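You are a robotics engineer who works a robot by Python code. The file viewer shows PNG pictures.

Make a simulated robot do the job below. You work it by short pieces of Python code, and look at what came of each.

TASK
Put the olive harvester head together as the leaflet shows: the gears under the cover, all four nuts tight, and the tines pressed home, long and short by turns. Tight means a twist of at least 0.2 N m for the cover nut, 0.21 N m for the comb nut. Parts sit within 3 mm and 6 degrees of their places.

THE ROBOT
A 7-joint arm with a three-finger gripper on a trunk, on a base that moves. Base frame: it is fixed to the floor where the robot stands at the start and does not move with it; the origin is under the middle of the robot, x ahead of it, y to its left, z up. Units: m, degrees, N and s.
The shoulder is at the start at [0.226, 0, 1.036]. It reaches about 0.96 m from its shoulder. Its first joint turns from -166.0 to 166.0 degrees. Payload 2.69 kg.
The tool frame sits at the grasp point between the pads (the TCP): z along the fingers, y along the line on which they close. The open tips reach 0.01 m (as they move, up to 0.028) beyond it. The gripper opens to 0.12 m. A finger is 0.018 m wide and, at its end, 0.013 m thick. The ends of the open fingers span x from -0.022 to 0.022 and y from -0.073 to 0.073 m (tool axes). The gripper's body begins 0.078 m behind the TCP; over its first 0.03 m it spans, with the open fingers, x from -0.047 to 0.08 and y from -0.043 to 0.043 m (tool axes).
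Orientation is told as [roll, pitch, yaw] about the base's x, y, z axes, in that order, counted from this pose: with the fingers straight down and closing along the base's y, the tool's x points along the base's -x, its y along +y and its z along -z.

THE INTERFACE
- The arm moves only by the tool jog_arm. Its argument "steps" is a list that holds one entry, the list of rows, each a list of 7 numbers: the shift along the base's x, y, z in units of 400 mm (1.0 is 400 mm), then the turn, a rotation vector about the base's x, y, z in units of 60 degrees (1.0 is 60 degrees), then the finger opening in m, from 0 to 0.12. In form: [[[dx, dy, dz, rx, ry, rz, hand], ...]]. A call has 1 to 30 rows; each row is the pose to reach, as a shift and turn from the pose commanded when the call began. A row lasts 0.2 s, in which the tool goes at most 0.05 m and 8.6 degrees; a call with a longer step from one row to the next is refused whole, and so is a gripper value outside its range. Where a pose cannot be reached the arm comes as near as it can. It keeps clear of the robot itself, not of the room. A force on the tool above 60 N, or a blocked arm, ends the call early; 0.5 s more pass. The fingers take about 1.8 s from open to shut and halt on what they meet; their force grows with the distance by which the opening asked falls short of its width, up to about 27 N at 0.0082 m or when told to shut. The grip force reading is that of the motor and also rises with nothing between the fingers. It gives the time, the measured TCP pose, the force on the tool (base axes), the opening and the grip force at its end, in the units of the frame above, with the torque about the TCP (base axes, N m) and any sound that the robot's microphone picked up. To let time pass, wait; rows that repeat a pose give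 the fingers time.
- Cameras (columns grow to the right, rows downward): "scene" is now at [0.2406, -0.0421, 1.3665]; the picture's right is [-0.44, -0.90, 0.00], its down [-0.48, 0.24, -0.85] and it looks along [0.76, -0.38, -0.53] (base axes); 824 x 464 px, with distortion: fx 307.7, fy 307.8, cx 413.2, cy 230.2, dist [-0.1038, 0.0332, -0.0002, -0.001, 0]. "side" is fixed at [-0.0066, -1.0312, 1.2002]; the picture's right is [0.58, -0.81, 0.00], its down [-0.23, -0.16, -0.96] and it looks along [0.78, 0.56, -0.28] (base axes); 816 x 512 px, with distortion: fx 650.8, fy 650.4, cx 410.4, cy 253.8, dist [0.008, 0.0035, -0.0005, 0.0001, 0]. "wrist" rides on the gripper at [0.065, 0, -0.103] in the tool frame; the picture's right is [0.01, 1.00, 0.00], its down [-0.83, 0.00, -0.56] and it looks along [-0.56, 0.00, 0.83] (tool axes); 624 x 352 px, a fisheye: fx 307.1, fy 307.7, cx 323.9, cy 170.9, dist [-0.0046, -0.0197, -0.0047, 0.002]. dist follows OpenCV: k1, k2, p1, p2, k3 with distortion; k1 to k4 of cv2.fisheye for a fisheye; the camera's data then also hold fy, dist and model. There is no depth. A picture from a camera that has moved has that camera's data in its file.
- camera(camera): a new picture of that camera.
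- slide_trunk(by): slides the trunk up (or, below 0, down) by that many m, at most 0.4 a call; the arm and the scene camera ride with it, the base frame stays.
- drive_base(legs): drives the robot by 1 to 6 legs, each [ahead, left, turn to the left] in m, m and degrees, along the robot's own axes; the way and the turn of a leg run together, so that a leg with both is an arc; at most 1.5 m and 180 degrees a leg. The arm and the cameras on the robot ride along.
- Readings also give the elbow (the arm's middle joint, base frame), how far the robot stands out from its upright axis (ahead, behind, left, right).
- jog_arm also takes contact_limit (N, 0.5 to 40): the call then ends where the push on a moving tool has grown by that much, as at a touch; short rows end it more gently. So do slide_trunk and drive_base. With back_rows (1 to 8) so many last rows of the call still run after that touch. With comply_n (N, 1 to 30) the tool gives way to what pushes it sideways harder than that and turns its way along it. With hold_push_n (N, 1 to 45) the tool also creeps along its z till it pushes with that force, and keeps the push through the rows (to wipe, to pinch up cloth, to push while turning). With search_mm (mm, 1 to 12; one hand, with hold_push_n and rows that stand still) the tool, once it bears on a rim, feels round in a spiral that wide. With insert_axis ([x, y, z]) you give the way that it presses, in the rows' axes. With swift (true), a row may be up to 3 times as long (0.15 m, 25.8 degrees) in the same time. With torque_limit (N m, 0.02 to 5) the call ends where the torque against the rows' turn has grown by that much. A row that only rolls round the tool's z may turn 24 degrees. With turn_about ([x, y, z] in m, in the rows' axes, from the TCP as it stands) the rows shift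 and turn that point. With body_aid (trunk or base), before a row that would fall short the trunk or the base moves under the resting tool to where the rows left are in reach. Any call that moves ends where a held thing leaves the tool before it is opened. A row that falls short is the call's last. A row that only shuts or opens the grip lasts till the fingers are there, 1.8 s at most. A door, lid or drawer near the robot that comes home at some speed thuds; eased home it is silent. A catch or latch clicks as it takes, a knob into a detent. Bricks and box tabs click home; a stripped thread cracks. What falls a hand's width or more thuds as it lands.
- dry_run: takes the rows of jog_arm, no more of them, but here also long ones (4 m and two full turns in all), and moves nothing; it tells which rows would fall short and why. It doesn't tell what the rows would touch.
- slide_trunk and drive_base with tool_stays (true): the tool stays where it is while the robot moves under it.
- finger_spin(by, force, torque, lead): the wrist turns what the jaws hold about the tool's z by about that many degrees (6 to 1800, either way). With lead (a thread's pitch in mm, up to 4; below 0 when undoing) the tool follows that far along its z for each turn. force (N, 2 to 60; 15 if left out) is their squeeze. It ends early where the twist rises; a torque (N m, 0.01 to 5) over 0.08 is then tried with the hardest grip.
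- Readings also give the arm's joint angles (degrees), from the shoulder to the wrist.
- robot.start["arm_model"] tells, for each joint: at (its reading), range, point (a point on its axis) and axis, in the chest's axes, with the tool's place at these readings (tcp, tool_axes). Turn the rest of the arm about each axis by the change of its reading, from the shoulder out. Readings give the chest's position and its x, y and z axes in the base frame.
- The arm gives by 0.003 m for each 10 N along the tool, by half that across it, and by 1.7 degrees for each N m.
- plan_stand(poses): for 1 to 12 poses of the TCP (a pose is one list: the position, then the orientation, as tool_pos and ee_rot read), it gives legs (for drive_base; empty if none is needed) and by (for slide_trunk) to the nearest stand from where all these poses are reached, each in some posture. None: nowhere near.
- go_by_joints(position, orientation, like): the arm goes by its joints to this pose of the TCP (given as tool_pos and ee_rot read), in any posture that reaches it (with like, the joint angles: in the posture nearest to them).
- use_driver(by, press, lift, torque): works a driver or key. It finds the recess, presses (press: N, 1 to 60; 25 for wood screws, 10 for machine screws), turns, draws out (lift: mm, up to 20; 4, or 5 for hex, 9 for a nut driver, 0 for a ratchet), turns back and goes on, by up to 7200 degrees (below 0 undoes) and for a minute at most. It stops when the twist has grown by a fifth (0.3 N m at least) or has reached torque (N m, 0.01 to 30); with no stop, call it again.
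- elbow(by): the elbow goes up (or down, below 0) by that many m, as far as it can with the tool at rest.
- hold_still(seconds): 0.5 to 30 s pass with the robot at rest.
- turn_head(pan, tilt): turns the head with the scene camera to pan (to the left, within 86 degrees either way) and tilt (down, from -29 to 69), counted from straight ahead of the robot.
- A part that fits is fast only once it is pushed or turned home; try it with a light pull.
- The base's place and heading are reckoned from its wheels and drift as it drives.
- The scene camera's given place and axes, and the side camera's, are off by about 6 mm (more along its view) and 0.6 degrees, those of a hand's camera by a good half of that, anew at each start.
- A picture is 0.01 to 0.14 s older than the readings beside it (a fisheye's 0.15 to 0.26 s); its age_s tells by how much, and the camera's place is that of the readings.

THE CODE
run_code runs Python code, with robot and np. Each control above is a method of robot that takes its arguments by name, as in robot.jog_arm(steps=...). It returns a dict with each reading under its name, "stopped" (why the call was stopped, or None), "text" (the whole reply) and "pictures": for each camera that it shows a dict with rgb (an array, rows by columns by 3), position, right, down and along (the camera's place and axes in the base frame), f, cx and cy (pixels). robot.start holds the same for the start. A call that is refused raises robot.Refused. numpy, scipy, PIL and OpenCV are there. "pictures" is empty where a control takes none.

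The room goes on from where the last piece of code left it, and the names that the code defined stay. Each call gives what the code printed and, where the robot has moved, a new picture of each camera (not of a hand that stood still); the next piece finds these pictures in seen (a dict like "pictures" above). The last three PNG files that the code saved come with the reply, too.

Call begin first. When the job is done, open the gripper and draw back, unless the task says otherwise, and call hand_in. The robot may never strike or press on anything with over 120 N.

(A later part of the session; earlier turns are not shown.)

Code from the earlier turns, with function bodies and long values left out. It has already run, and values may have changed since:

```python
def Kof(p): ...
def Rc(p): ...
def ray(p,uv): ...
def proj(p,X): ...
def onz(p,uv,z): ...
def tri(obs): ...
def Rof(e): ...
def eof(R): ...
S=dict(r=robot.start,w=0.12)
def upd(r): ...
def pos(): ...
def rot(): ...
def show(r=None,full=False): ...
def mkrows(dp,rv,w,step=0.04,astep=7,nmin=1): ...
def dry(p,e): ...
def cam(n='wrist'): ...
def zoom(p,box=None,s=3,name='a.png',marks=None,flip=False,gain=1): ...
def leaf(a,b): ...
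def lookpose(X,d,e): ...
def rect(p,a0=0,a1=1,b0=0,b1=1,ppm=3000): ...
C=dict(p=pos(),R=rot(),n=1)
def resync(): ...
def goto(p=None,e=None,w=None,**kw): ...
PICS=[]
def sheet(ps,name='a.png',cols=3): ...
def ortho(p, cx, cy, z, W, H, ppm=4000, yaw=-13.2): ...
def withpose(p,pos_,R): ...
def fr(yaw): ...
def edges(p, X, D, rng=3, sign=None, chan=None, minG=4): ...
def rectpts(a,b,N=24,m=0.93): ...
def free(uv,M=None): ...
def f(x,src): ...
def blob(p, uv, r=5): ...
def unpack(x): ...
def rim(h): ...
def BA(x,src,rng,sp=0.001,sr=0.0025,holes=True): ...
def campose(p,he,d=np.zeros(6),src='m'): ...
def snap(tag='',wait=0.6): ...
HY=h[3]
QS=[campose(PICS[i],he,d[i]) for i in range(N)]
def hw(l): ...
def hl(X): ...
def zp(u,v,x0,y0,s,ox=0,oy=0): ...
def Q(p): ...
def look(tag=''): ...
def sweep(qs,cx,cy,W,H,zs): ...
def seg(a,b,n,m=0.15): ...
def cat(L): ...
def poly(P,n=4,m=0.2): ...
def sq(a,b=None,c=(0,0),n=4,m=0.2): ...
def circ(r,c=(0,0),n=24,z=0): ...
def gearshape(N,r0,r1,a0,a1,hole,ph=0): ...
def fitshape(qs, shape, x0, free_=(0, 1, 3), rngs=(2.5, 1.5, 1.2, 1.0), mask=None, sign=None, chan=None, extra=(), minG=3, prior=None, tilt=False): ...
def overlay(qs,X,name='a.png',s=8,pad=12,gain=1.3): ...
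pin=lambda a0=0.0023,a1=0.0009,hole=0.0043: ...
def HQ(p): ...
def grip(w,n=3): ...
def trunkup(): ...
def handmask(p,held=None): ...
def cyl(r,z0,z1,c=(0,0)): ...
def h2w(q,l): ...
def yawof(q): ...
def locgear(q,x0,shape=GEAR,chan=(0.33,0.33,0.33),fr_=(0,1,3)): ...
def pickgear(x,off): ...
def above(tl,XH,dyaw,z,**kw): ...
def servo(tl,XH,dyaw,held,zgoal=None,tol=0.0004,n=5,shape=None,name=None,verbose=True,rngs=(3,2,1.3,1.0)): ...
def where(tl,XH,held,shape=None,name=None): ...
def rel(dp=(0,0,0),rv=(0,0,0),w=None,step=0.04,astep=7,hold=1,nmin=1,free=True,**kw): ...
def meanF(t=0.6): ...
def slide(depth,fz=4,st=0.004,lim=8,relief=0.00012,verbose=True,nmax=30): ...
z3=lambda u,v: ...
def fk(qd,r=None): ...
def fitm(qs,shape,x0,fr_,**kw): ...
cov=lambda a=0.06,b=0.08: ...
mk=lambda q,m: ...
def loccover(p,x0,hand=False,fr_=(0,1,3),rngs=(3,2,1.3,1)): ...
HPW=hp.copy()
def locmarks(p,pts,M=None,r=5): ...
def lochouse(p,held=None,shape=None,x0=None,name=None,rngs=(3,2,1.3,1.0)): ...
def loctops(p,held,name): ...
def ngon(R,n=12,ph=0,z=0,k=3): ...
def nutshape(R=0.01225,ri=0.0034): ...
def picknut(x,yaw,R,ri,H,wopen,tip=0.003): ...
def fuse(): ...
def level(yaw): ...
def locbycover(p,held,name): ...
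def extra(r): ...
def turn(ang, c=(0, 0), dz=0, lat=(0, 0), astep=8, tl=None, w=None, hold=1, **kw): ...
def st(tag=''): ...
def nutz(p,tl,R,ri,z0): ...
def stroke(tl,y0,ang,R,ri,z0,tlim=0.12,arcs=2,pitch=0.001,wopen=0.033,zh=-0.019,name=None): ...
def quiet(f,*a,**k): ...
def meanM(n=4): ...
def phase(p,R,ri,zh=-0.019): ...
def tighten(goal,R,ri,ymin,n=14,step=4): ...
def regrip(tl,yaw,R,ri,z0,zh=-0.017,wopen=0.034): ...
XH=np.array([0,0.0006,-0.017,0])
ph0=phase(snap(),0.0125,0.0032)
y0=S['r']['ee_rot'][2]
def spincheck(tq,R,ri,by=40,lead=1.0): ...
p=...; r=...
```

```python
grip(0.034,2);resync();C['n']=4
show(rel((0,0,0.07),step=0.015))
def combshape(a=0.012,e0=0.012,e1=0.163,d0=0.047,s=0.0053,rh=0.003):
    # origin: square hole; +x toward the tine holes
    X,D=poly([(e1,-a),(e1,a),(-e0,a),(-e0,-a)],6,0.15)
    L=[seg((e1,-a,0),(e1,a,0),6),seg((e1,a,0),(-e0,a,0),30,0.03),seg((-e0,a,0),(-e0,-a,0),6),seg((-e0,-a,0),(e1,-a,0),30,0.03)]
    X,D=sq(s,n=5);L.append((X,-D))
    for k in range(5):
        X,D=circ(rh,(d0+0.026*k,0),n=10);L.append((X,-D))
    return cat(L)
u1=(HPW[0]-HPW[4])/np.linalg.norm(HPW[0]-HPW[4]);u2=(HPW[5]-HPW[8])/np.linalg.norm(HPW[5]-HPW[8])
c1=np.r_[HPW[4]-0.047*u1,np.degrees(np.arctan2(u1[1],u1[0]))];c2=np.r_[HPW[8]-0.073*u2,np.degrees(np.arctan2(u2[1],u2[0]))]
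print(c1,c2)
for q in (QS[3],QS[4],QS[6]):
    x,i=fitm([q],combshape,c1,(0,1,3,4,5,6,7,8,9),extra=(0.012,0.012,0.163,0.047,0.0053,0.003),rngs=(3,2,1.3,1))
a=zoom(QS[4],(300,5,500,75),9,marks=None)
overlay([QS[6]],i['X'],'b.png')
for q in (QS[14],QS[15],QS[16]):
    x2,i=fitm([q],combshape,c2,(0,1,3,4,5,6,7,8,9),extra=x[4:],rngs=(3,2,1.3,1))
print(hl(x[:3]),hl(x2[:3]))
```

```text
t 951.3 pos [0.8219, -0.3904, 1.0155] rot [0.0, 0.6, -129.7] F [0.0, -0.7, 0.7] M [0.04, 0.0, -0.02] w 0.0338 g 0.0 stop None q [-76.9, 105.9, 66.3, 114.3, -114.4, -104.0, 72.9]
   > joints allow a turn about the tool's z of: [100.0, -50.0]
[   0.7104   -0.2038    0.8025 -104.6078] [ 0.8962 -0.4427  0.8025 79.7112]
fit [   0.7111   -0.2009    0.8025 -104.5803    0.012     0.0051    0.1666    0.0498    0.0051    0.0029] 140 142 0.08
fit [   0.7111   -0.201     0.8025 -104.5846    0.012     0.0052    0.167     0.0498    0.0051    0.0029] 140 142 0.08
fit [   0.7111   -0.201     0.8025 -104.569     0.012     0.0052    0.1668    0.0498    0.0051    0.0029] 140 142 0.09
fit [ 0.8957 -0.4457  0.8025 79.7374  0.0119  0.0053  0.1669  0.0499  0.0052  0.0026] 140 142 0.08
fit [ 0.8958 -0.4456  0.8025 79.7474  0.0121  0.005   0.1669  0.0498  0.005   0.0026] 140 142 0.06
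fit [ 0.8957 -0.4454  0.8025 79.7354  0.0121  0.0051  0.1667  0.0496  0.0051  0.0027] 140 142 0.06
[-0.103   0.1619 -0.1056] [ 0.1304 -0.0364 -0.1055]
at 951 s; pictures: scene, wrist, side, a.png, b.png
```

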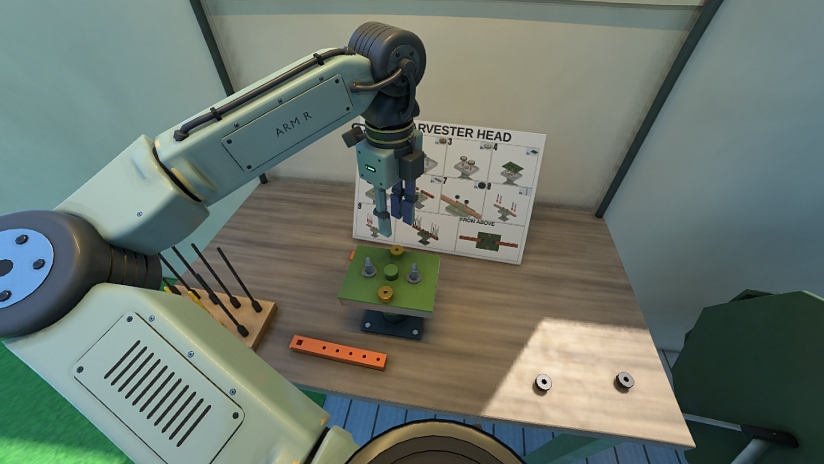

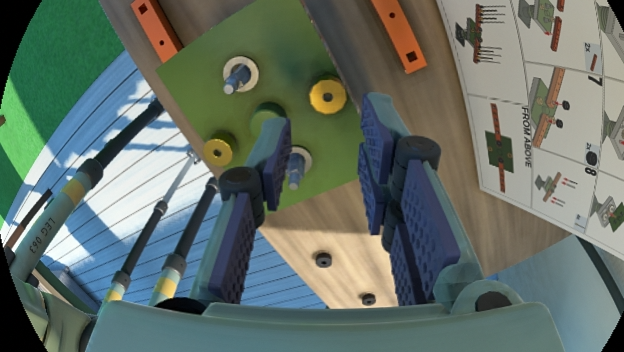

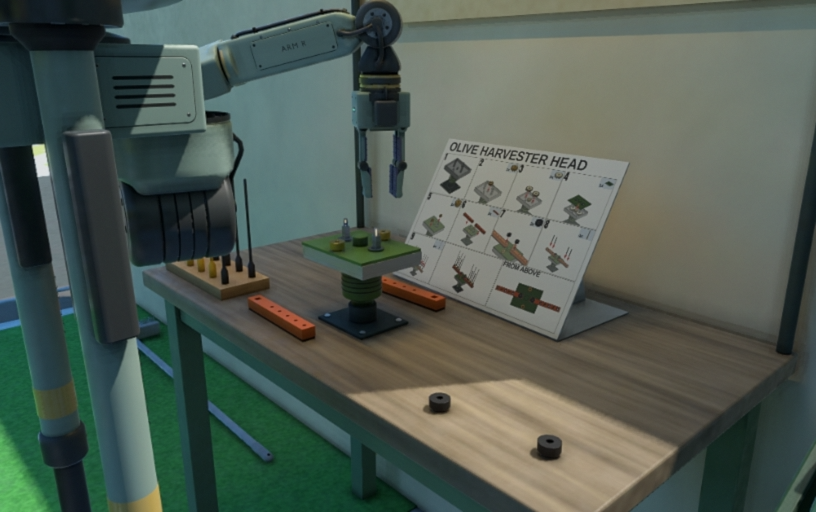

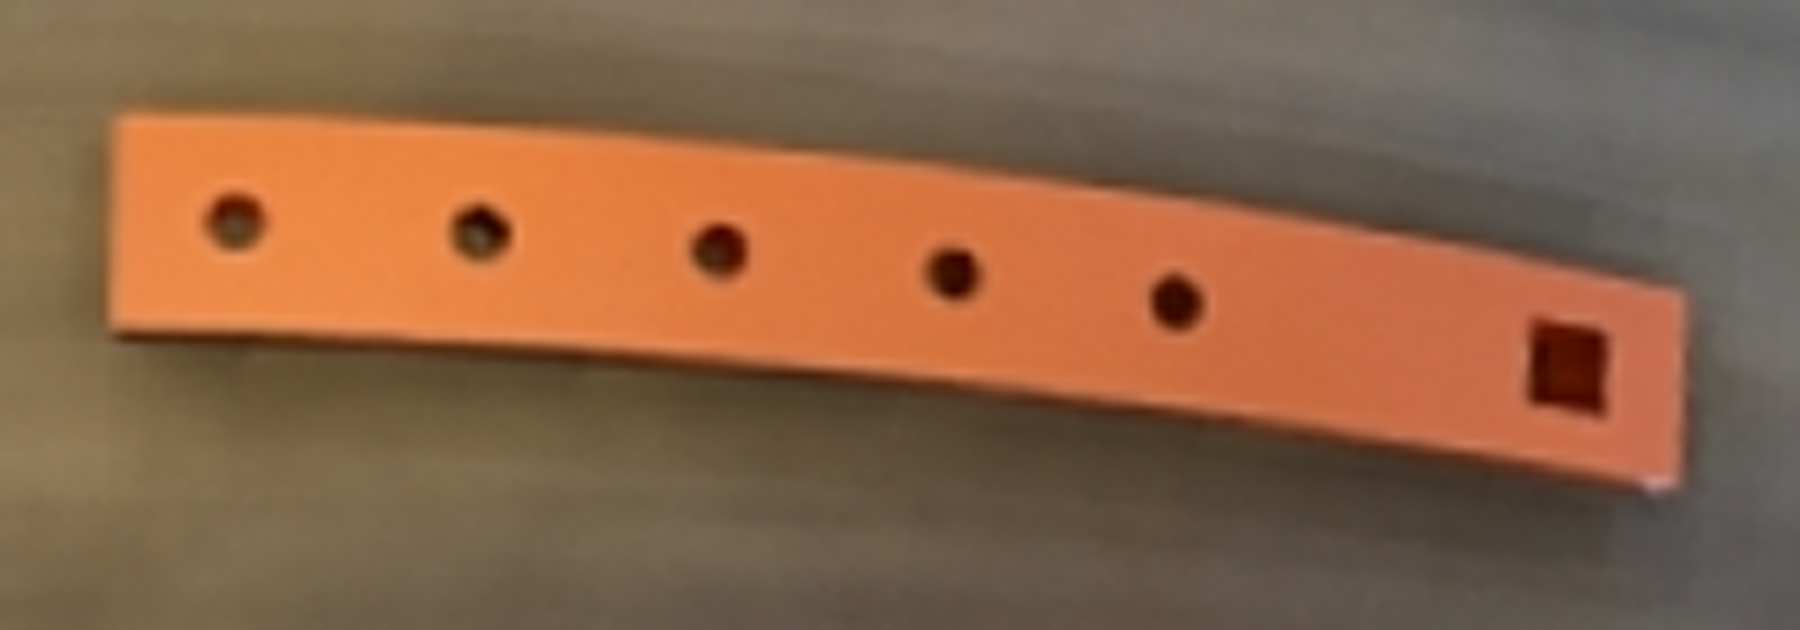

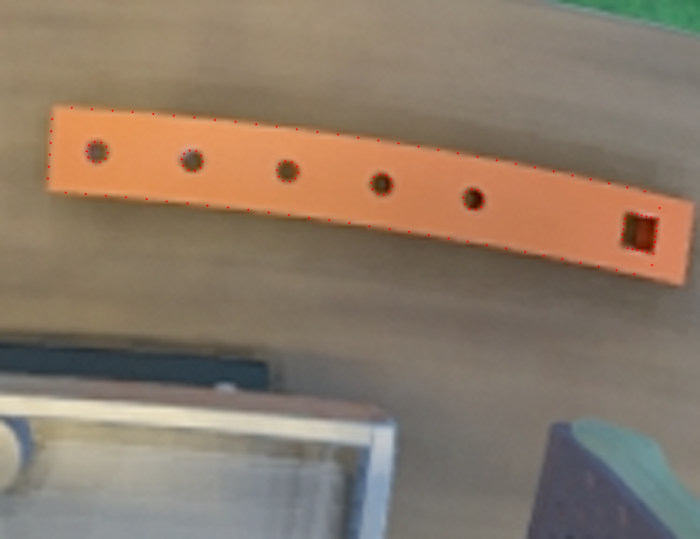

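```python
COMB=combshape(0.012,0.016,0.167,0.05,0.0052,0.0029)
ZC=0.8025
def loccomb(p,x0,hand=False,fr_=(0,1,3),rngs=(3,2,1.3,1),verbose=True,held=None):
    q=HQ(p) if hand else Q(p);M=handmask(p,held)
    x,i=(fitm if verbose else fitshape)([q],COMB,x0,fr_,mask=lambda q,m:free(m,M),rngs=rngs);return x,i,q
def pickcomb(c,dg=0.022,zg=0.8137):
    gp=lambda x: x[:3]+fr(x[3])@[dg,0,0]
    g=gp(c)
    show(goto([g[0],g[1],0.95],c[3],w=0.04,step=0.03));print(S['r']['elbow'])
    r=goto([g[0],g[1],0.845],c[3],step=0.005,contact_limit=4);show(r);print(S['r']['elbow'])
    if r['stopped']: return
    p=snap('comb');x,i,q=loccomb(p,c);d=gp(x)-q['P'];d[2]=zg-q['P'][2]
    r=rel(d,step=0.004,contact_limit=4);show(r)
    if r['stopped']: return
    for k in range(3):
        p=snap('comb');x,i,q=loccomb(p,x);d=gp(x)-q['P'];d[2]=zg-q['P'][2];ey=(x[3]-yawof(q)+180)%360-180;print(d*1000,ey,eof(q['R']))
        if np.hypot(*d[:2])<0.001 and abs(d[2])<0.0015 and abs(ey)<0.4: break
        if k<2: rel(d*0.7,(0,0,ey*0.8))
    z0=q['P'][2]
    grip(0.027);show(grip(0.0))
    p=snap('comb');xh,i,q=loccomb(p,[-dg,0,ZC-z0,0],True);loccomb(p,xh,True,(0,1,2,3))
    show(rel((0,0,0.03),step=0.006))
    p=snap('comb');xh,i,q=loccomb(p,xh,True);xh2,i,q=loccomb(p,xh,True,(0,1,2,3));show()
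    zoom(q,(200,0,460,300),5,marks=proj(q,i['X']))
    return xh2
c1=np.array([0.7111,-0.201,ZC,-104.58]);c2=np.array([0.8957,-0.4455,ZC,79.74])
goto([0.72,-0.25,1.02],-104.6);trunkup()
XH=pickcomb(c1)
```

```text
t 954.3 pos [0.7067, -0.2206, 0.9521] rot [0.2, -0.2, -104.5] F [0.3, 0.3, -0.7] M [0.02, -0.02, -0.01] w 0.0395 g 0.0 stop None q [-114.3, 100.7, 68.7, 129.2, -112.1, -98.9, 72.6]
   > joints allow a turn about the tool's z of: [100.0, -50.0]
[0.3889, -0.0596, 1.1176]
t 959.0 pos [0.7055, -0.2218, 0.847] rot [0.2, -0.2, -104.5] F [0.5, -0.2, -0.2] M [0.04, 0.0, 0.02] w 0.0395 g 0.1 stop None q [-115.1, 94.1, 83.9, 134.8, -97.4, -91.2, 71.3]
   > joints allow a turn about the tool's z of: [100.0, -210.0]
[0.3833, -0.0516, 1.0704]
fit [   0.7111   -0.2009    0.8025 -104.6382] 142 142 0.14
t 961.9 pos [0.7049, -0.2202, 0.8109] rot [0.2, -0.2, -104.5] F [-0.4, 0.0, 0.3] M [0.0, 0.0, 0.02] w 0.0395 g 0.0 stop None q [-115.2, 91.4, 89.1, 135.2, -91.8, -89.4, 71.4]
   > joints allow a turn about the tool's z of: [100.0, -240.0]
fit [   0.7108   -0.1999    0.8025 -104.6738] 111 142 0.17
[ 0.2912 -1.0043  2.1841] -0.18729521683059147 [   0.1776   -0.2455 -104.4865]
fit [   0.7111   -0.201     0.8025 -104.6708] 116 142 0.22
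[0.3571 0.062  0.3086] -0.1713773923452777 [   0.1761   -0.224  -104.4994]
t 965.8 pos [0.7049, -0.2225, 0.8131] rot [0.2, -0.2, -104.5] F [0.1, -0.1, -0.2] M [-0.01, 0.02, 0.02] w 0.0242 g 27.2 stop None q [-115.1, 91.6, 88.8, 135.2, -92.1, -89.5, 71.2]
   > mean force: [0.19, -0.18, 0.38]
   > joints allow a turn about the tool's z of: [100.0, -240.0]
fit [-0.0222  0.0003 -0.0109 -0.1769] 96 142 0.36
fit [-0.0216  0.0002 -0.012  -0.1347] 95 142 0.18
t 968.0 pos [0.7049, -0.2225, 0.844] rot [0.2, -0.1, -104.5] F [0.1, -0.2, -1.2] M [0.04, -0.03, 0.02] w 0.0242 g 26.4 stop None q [-115.0, 94.7, 83.6, 134.7, -97.9, -91.0, 71.3]
   > joints allow a turn about the tool's z of: [100.0, -220.0]
fit [-0.0222  0.0002 -0.0109 -0.1595] 96 142 0.32
fit [-0.0216  0.0002 -0.012  -0.1331] 96 142 0.18
t 968.6 pos [0.7049, -0.2226, 0.8438] rot [0.2, -0.1, -104.5] F [-0.4, 0.8, -0.8] M [0.1, -0.03, -0.01] w 0.0242 g 26.6 stop None q [-115.0, 94.7, 83.6, 134.7, -97.8, -91.0, 71.3]
   > mean force: [-0.14, -0.38, -1.09]
at 969 s; pictures: scene, wrist, side, a.png
```

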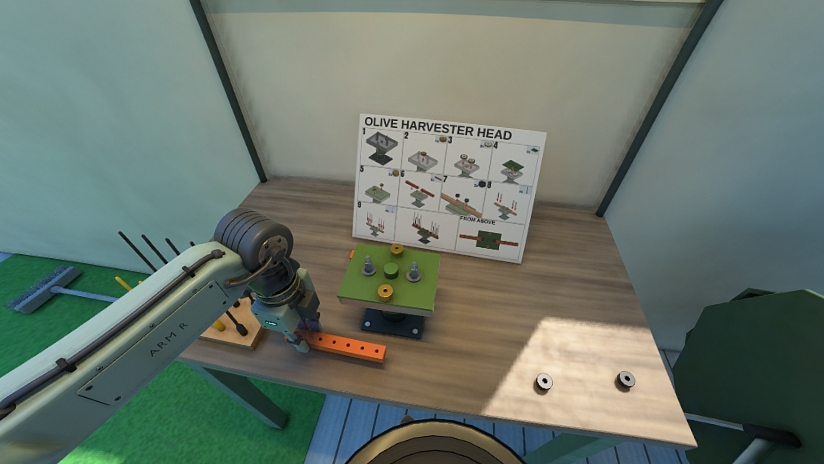

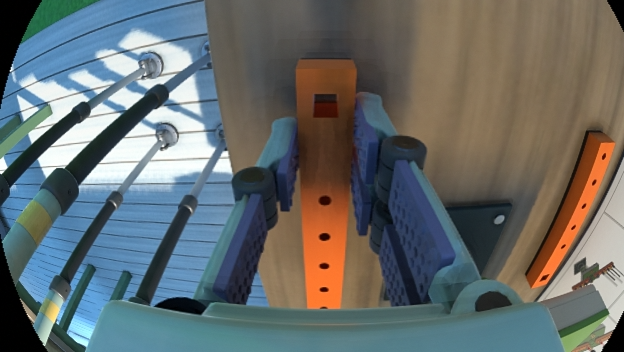

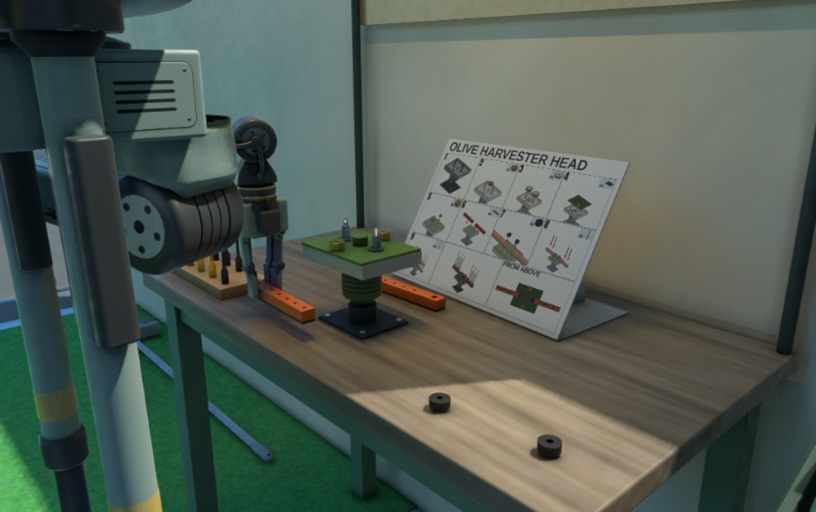

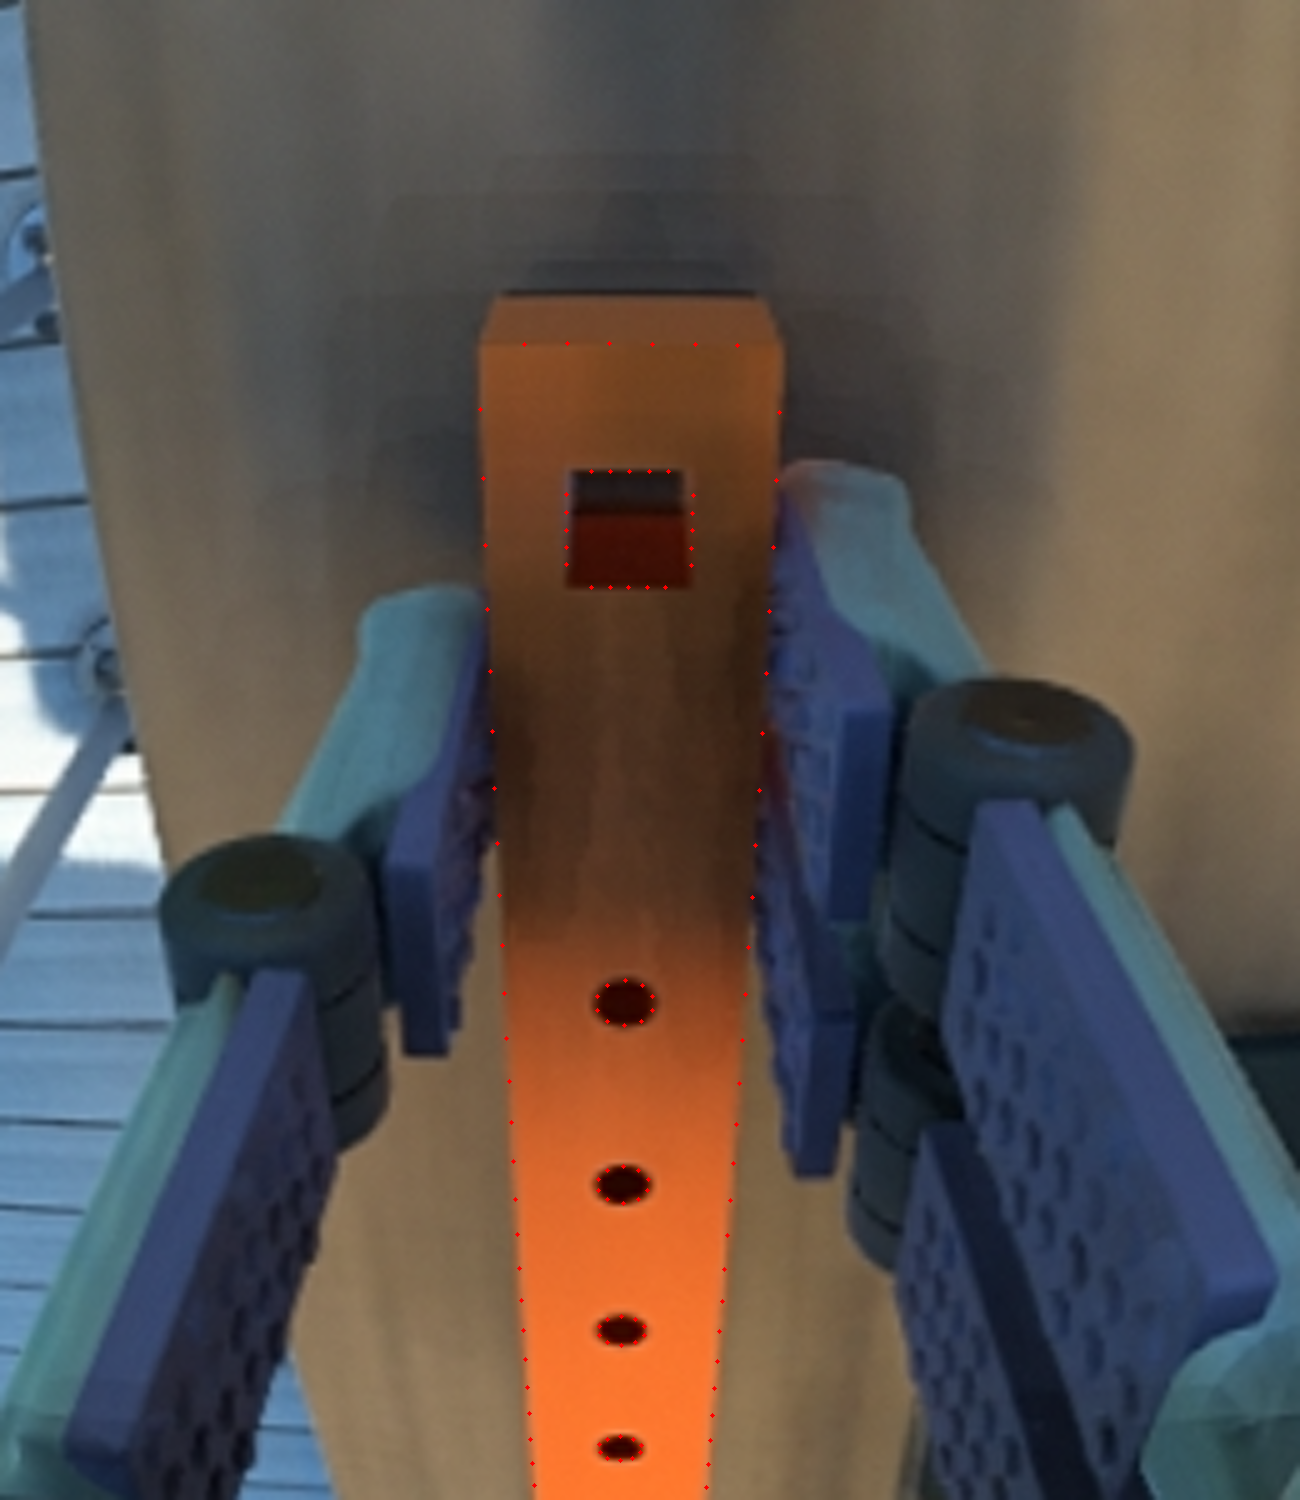

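```python
show(goto([C['p'][0],C['p'][1],1.015],step=0.02));trunkup()
show(above((0,-0.04),XH,-90,1.015,step=0.025))
held=[np.array([(a+XH[0],b,z) for a in (-0.017,0.05,0.1,0.167) for b in (-0.013,0.013) for z in (-0.011,-0.035)])]
p,x,q=servo((0,-0.04),XH,-90,held,zgoal=0.042+0.022+0.004,name='a.png',tol=0.0005);show();print(eof(q['R']))
loccomb(p,XH,True,(0,1,2,3));
```

```text
t 971.0 pos [0.7054, -0.2239, 1.016] rot [0.2, -0.1, -104.5] F [-0.1, -0.2, -1.1] M [0.05, -0.02, 0.0] w 0.0242 g 26.8 stop None q [-113.6, 105.6, 61.1, 124.0, -119.9, -103.4, 73.3]
   > joints allow a turn about the tool's z of: [100.0, -20.0]
t 973.5 pos [0.7625, -0.4418, 1.0167] rot [0.0, -0.1, -102.4] F [-0.5, 0.8, -0.3] M [0.06, -0.02, -0.02] w 0.0242 g 26.8 stop None q [-77.9, 112.3, 64.1, 123.3, -123.1, -97.5, 36.5]
   > joints allow a turn about the tool's z of: [140.0, -10.0]
0 err [ -0.33  -0.49 -28.73] -0.02 house [-0.3 -0.7  0.3] 48 0.15
1 err [ 0.36 -0.56  0.74] -0.31 house [ 0.  -0.1 -0. ] 32 0.08
2 err [ 0.38 -0.32  0.73] -0.13 house [-0.1  0.3 -0.1] 32 0.14
t 976.7 pos [0.7617, -0.4407, 0.9876] rot [0.0, -0.1, -102.4] F [-0.4, -0.5, -0.7] M [0.05, -0.03, -0.01] w 0.0242 g 26.9 stop None q [-77.9, 110.0, 67.0, 126.3, -119.8, -95.3, 35.4]
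   > mean force: [-0.12, -0.08, -1.08]
[  -0.0747   -0.0997 -102.3851]
fit [-0.0216  0.0002 -0.0121 -0.0991] 96 142 0.18
at 977 s; pictures: scene, wrist, side, a.png
```

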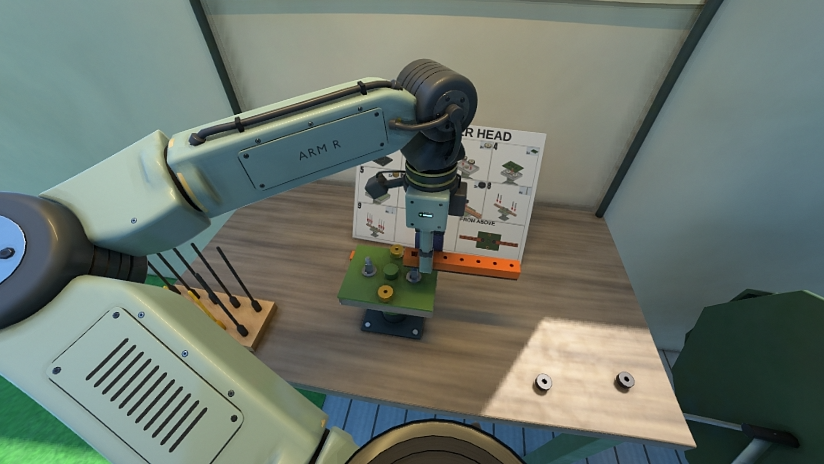

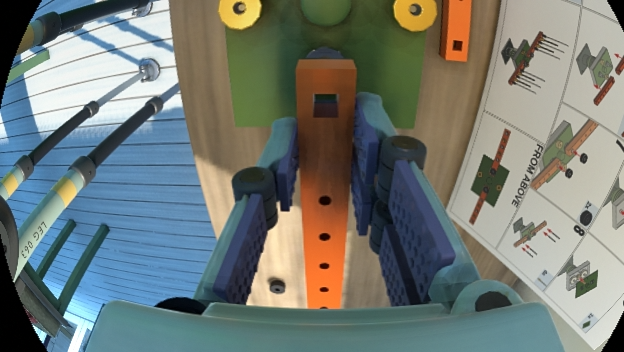

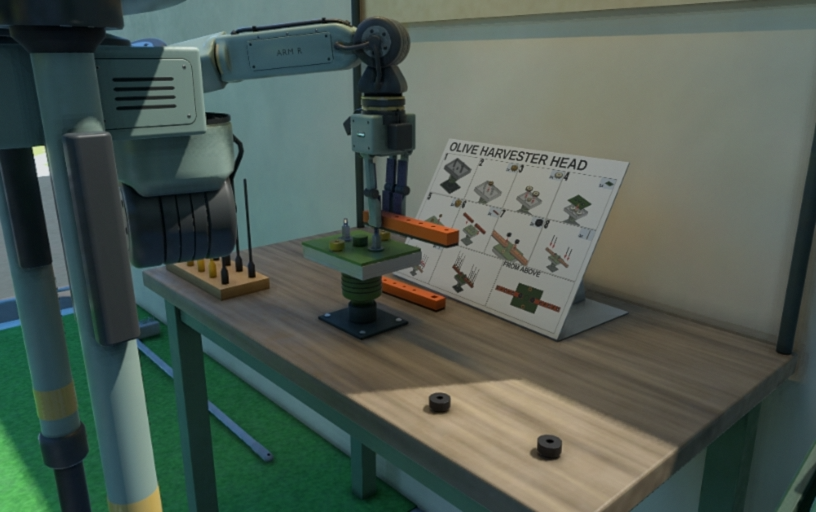

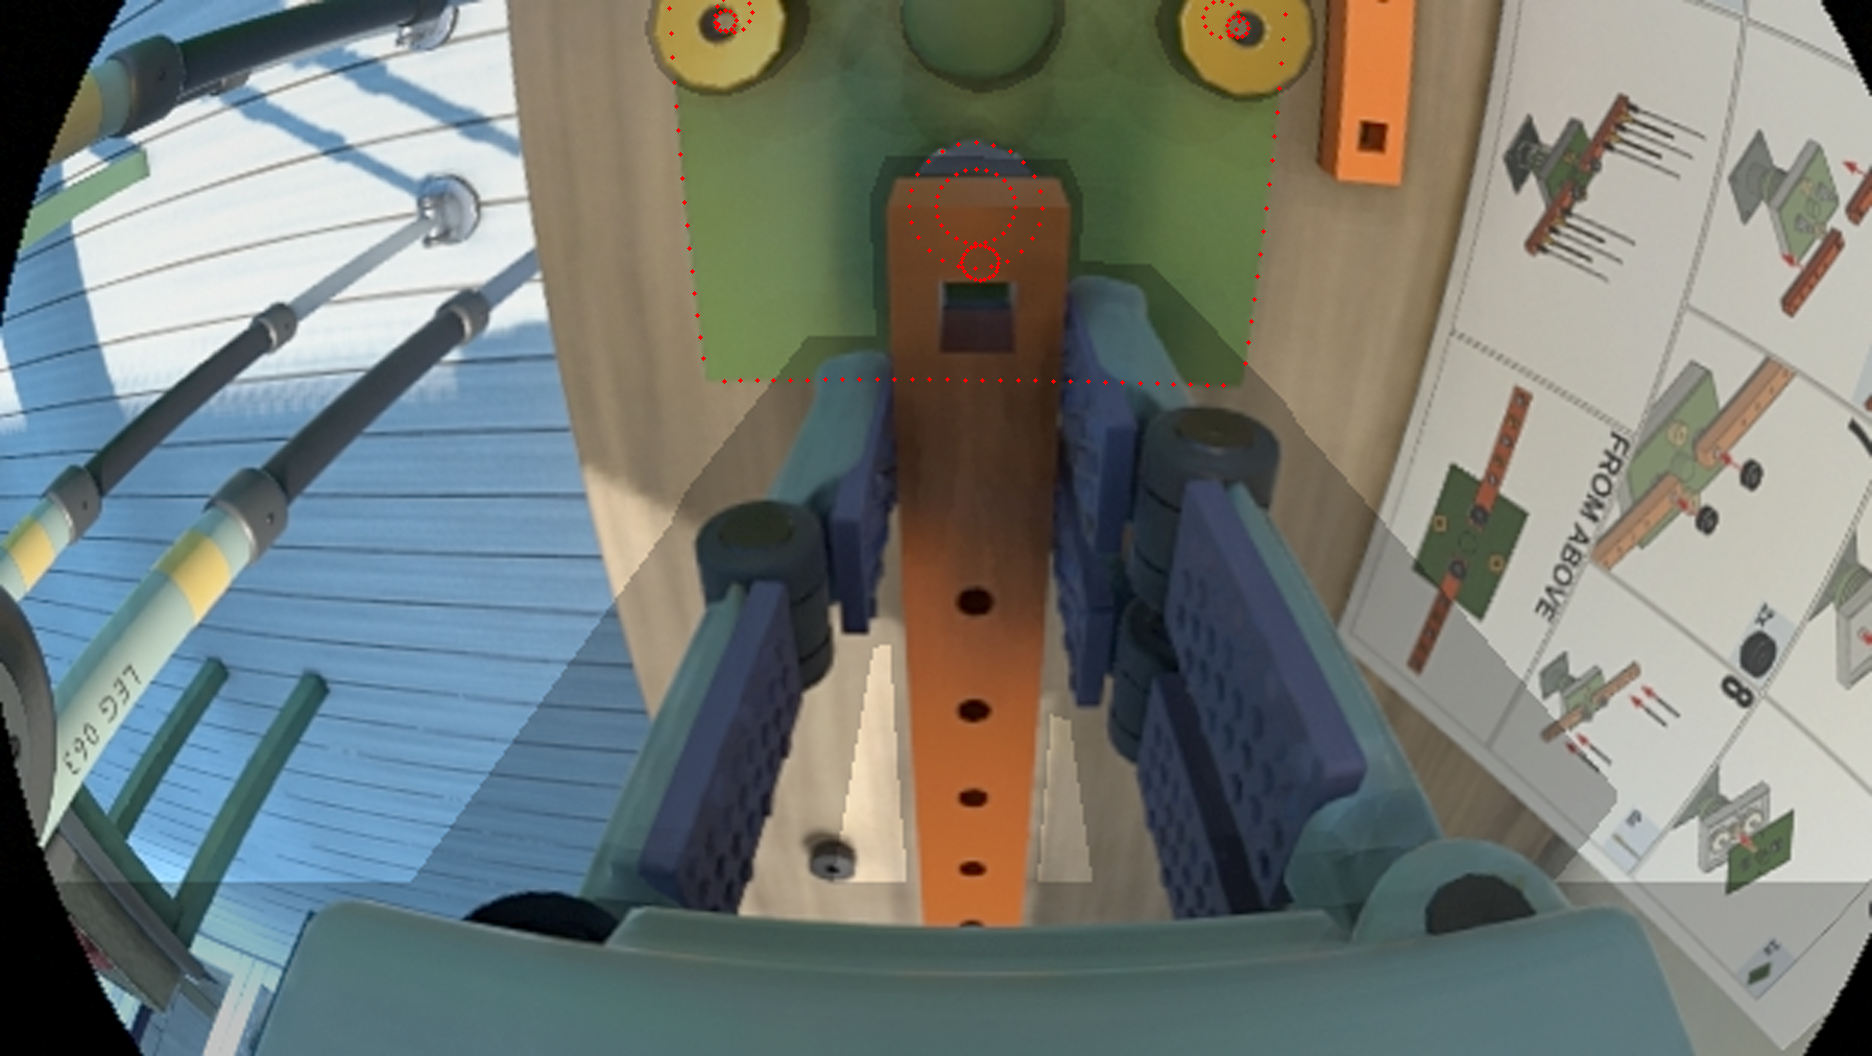

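```python
def seatcomb(tl,dyaw):
    r=rel((0,0,-0.012),step=0.0015,contact_limit=4,free=False);show(r)
    if r['stopped']: return
    p,x,q=servo(tl,XH,dyaw,held,n=5,tol=0.0003)
    slide(0.03,fz=3,st=0.003,lim=7)
    where(tl,XH,held,name='a.png');show();loccomb(PICS[-1],XH,True,(0,1,2,3))
seatcomb((0,-0.04),-90)
zoom(cam('side'),(290,190,470,300),8,'b.png',gain=1.3)
```

```text
t 978.8 pos [0.7634, -0.4416, 0.9761] rot [0.0, -0.1, -102.5] F [-0.2, 0.9, -0.6] M [0.05, -0.04, -0.01] w 0.0242 g 26.9 stop None q [-77.7, 109.1, 68.5, 127.3, -118.3, -94.5, 34.9]
   > joints allow a turn about the tool's z of: [140.0, -20.0]
0 err [ -0.03  -0.05 -54.47] -0.24 house [ 0.6 -0.3  0.4] 28 0.16
z 0.9733 F [-0.04 -0.04 -1.06] M [0.05, 0.0, -0.03]  []
z 0.9703 F [-0.1   0.11 -1.13] M [0.05, 0.02, -0.01]  []
z 0.9645 F [ 0.13 -0.1  -0.98] M [0.06, -0.02, -0.02]  []
z 0.9627 F [ 0.14  0.3  -1.03] M [0.01, -0.04, 0.02]  []
z 0.9599 F [-0.19  0.29 -0.84] M [0.06, 0.03, 0.0]  []
z 0.9559 F [ 1.26 -0.21 -1.02] M [0.04, -0.07, -0.03]  []
z 0.9554 F [-0.37  0.57 -1.27] M [0.06, 0.0, 0.0]  []
z 0.9531 F [ 0.19  0.11 -0.59] M [0.04, -0.02, -0.02]  []
z 0.9504 F [ 0.26 -0.02  0.16] M [0.07, -0.01, -0.04] stop []
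held point from target (housing frame, mm) [-0.15  0.13 30.78] yaw -89.76 25 0.08
t 995.7 pos [0.7623, -0.4421, 0.9504] rot [0.0, -0.1, -102.5] F [0.5, 0.7, 0.0] M [0.04, -0.04, 0.02] w 0.0242 g 27.2 stop None q [-77.7, 107.7, 71.6, 129.3, -115.4, -92.3, 34.2]
   > mean force: [0.61, -0.01, 0.03]
fit [-0.0216  0.0003 -0.0121 -0.1678] 93 142 0.15
at 996 s; pictures: scene, wrist, side, a.png, b.png
```

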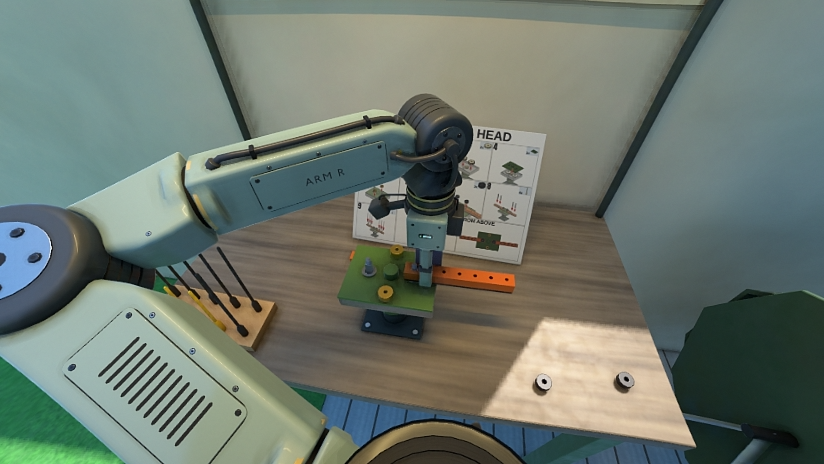

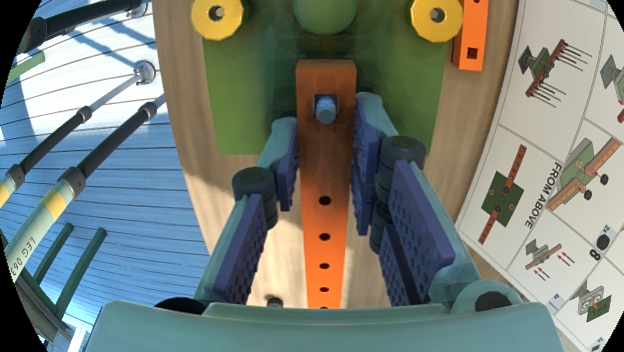

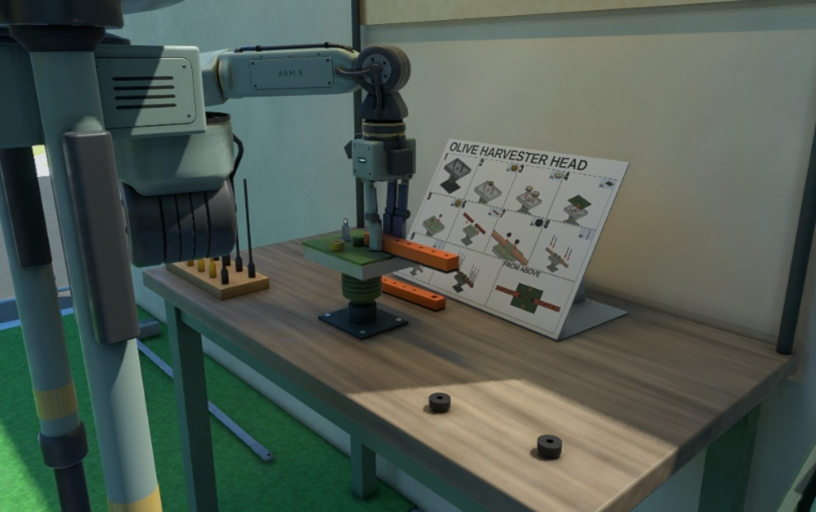

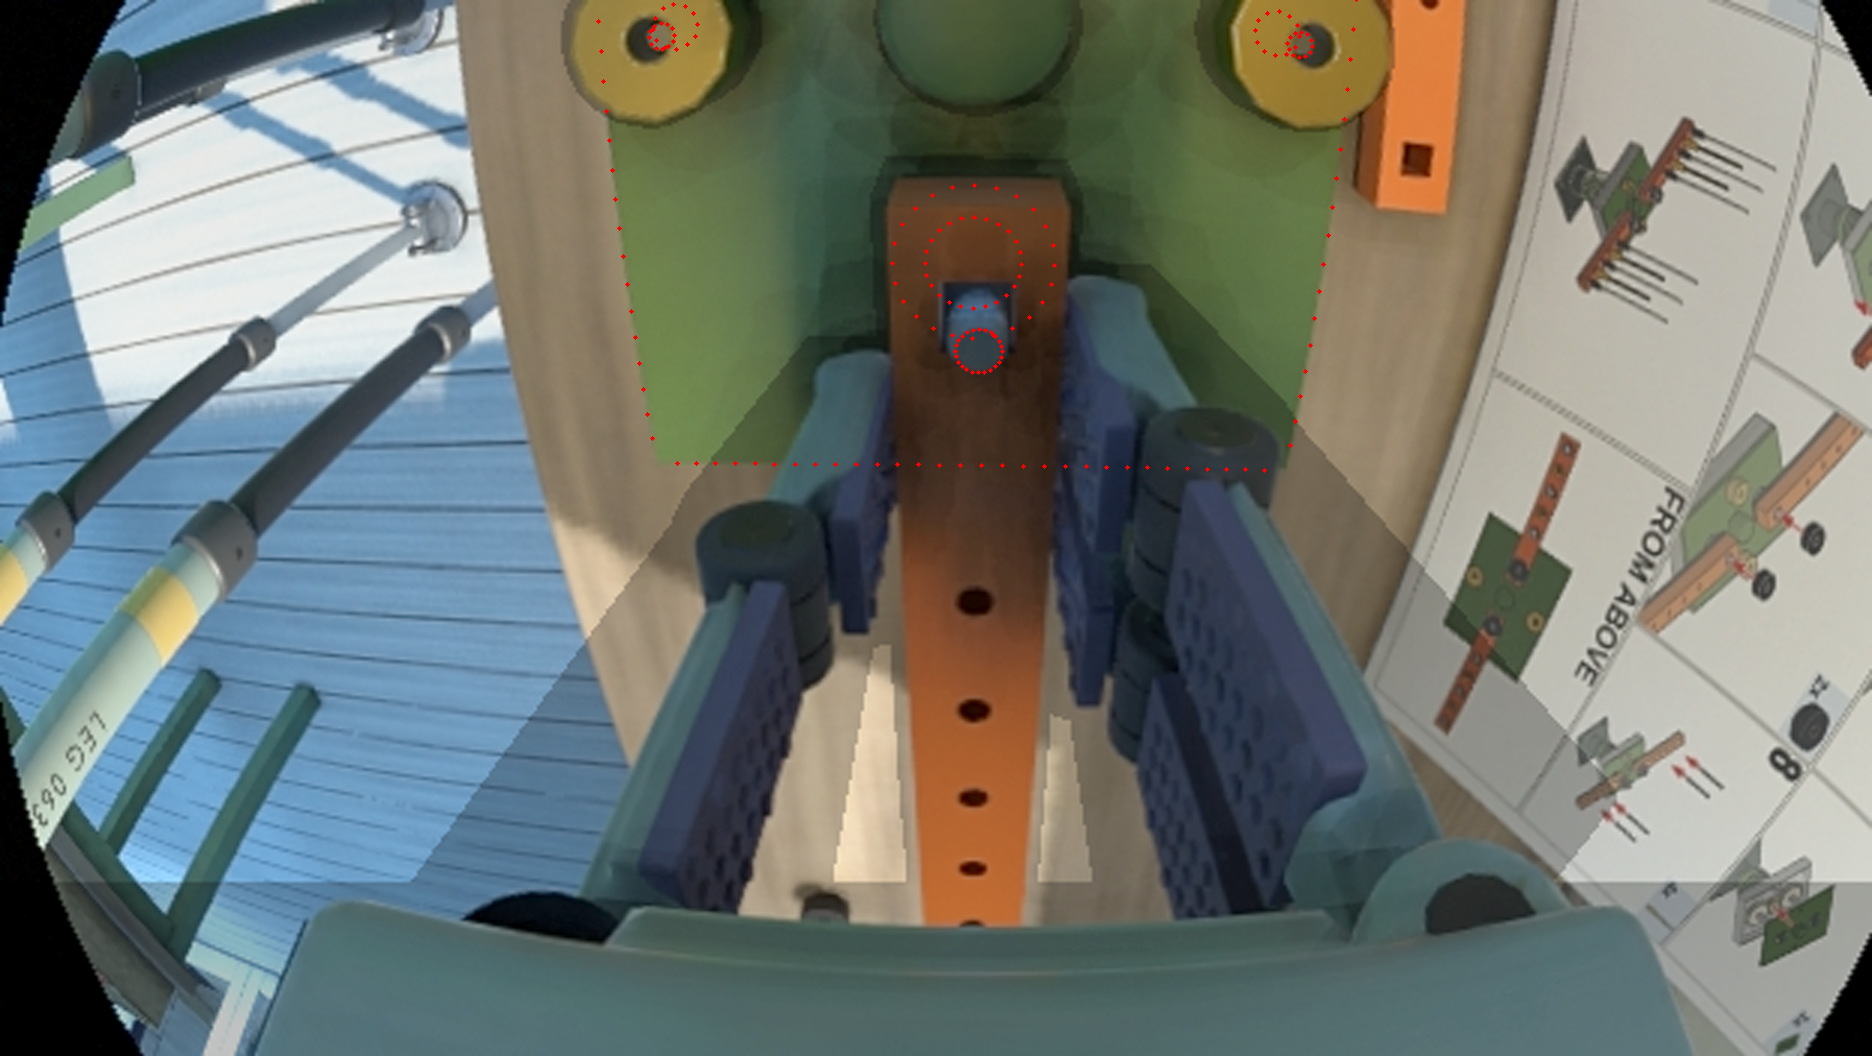

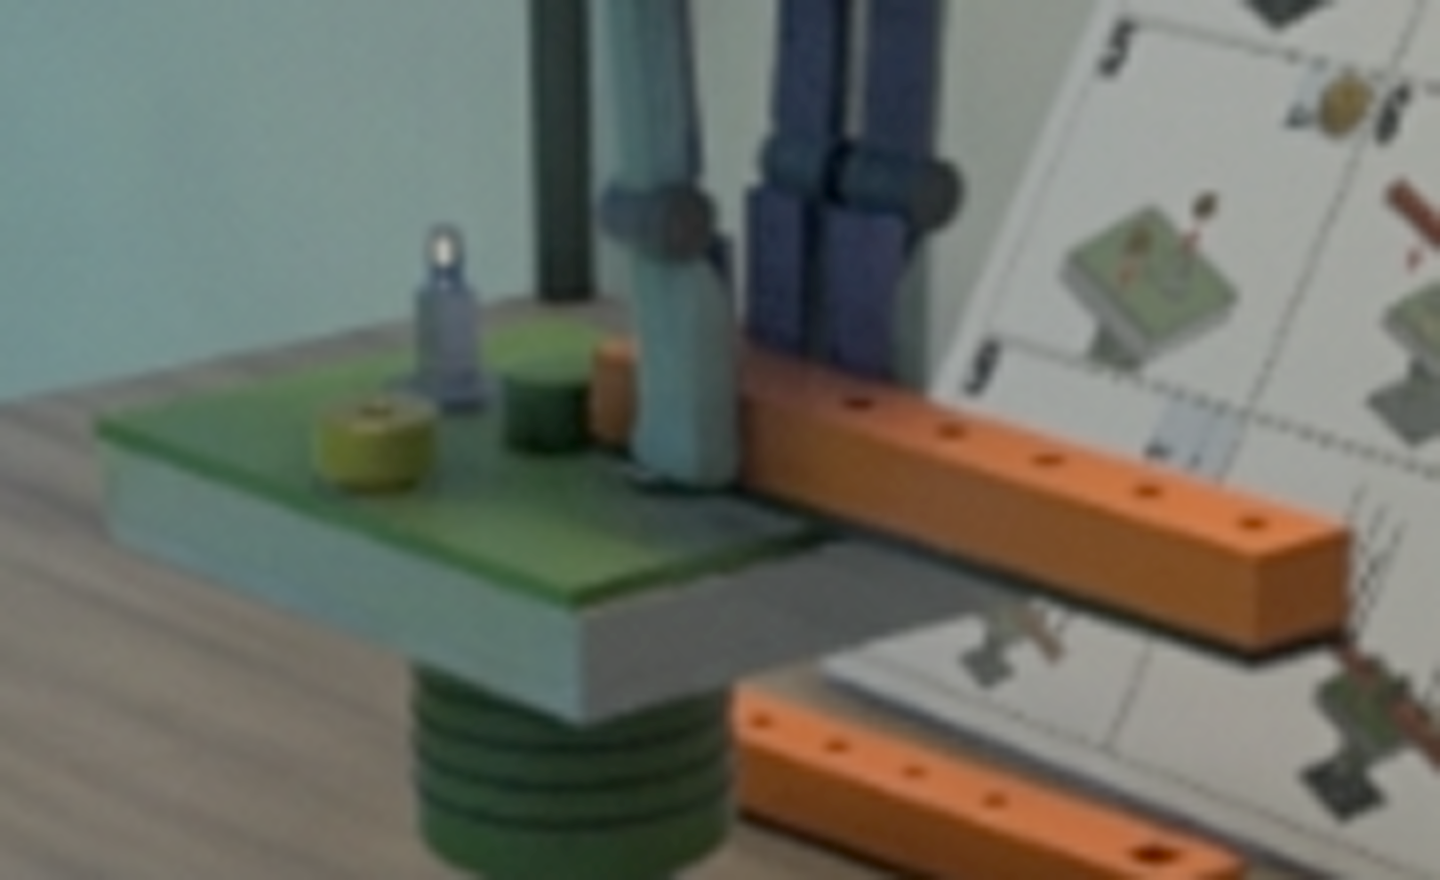

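```python
grip(0.028,2);show(grip(0.038,2))
show(rel((0,0,0.07),step=0.015))
p=snap('comb1 placed');x,i,q=loccomb(p,np.r_[hw([0,-0.04,0.0308]),HY-90],fr_=(0,1,2,3));print(hl(x[:3])*1000,x[3]-HY)
goto([0.85,-0.43,1.02],-10);goto([0.8996,-0.424,1.02],79.74);trunkup()
XH=pickcomb(c2)
```

```text
t 997.0 pos [0.7623, -0.4421, 0.9503] rot [0.0, -0.1, -102.5] F [0.7, -1.1, -0.7] M [0.01, -0.01, 0.02] w 0.0374 g 0.0 stop None q [-77.7, 107.7, 71.6, 129.3, -115.4, -92.3, 34.2]
   > mean force: [-0.1, -0.28, -0.19]
   > joints allow a turn about the tool's z of: [140.0, -30.0]
t 998.6 pos [0.7643, -0.4428, 1.0239] rot [0.0, 0.0, -102.5] F [0.5, 0.5, -0.3] M [0.0, -0.02, -0.01] w 0.0374 g 0.1 stop None q [-77.0, 111.5, 63.2, 122.7, -122.9, -99.0, 35.9]
   > joints allow a turn about the tool's z of: [140.0, -10.0]
fit [   0.7673   -0.423     0.9345 -102.6624] 141 142 0.26
[  0.2435 -42.5196  26.4349] -90.08226862954498
t 1006.4 pos [0.9001, -0.4235, 0.9515] rot [-0.4, 0.1, 80.0] F [0.2, 0.0, -0.4] M [0.01, -0.01, -0.02] w 0.0396 g 0.0 stop None q [-66.7, 108.3, 81.5, 104.2, -109.7, -93.1, -132.6]
   > joints allow a turn about the tool's z of: [300.0, -40.0]
[0.6537, -0.1578, 1.1546]
t 1011.0 pos [0.8978, -0.4243, 0.8462] rot [-0.4, 0.0, 80.0] F [0.0, -0.2, 0.6] M [-0.02, -0.01, 0.03] w 0.0396 g 0.1 stop None q [-66.6, 101.4, 91.4, 109.0, -100.1, -84.8, -135.0]
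   > joints allow a turn about the tool's z of: [300.0, -40.0]
[0.6638, -0.1485, 1.1048]
fit [ 0.8959 -0.4447  0.8025 79.743 ] 142 142 0.33
t 1013.8 pos [0.8988, -0.4229, 0.8117] rot [-0.4, 0.0, 80.0] F [0.0, -0.8, -0.1] M [0.02, -0.03, 0.02] w 0.0396 g 0.0 stop None q [-66.2, 99.2, 95.0, 109.3, -96.9, -82.0, -135.4]
   > joints allow a turn about the tool's z of: [300.0, -40.0]
fit [ 0.8958 -0.4455  0.8025 79.801 ] 114 142 0.24
[ 0.277  -1.5156  1.8553] -0.21789339282253195 [-0.3564  0.0554 80.0189]
fit [ 0.8958 -0.4452  0.8025 79.731 ] 116 142 0.13
[-0.6473 -0.0748 -0.9272] -0.23857005705139045 [-0.3164  0.0204 79.9695]
t 1017.7 pos [0.9003, -0.4228, 0.8144] rot [-0.3, 0.1, 79.5] F [0.7, -0.4, 0.1] M [0.03, 0.01, 0.01] w 0.0241 g 26.9 stop None q [-66.1, 99.3, 94.7, 109.1, -97.1, -82.3, -134.9]
   > mean force: [-0.23, 0.13, 0.0]
   > joints allow a turn about the tool's z of: [300.0, -40.0]
fit [-0.0222  0.0001 -0.0121 -0.1754] 96 142 0.14
fit [-0.0221  0.0001 -0.0123 -0.1737] 96 142 0.13
t 1019.8 pos [0.8998, -0.4225, 0.8439] rot [-0.3, 0.1, 79.5] F [-0.7, 0.1, -0.8] M [-0.06, -0.01, 0.04] w 0.0241 g 26.9 stop None q [-66.5, 100.9, 91.5, 108.6, -99.8, -84.8, -134.2]
   > joints allow a turn about the tool's z of: [300.0, -40.0]
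fit [-0.0222  0.0001 -0.0121 -0.1634] 96 142 0.13
fit [-0.0221  0.0001 -0.0123 -0.1601] 96 142 0.13
t 1020.4 pos [0.8997, -0.4229, 0.8438] rot [-0.3, 0.1, 79.5] F [0.2, -0.5, -1.3] M [-0.04, 0.01, 0.0] w 0.0241 g 26.5 stop None q [-66.5, 100.9, 91.5, 108.7, -99.8, -84.8, -134.2]
   > mean force: [-0.2, -0.24, -1.32]
at 1020 s; pictures: scene, wrist, side, a.png
```

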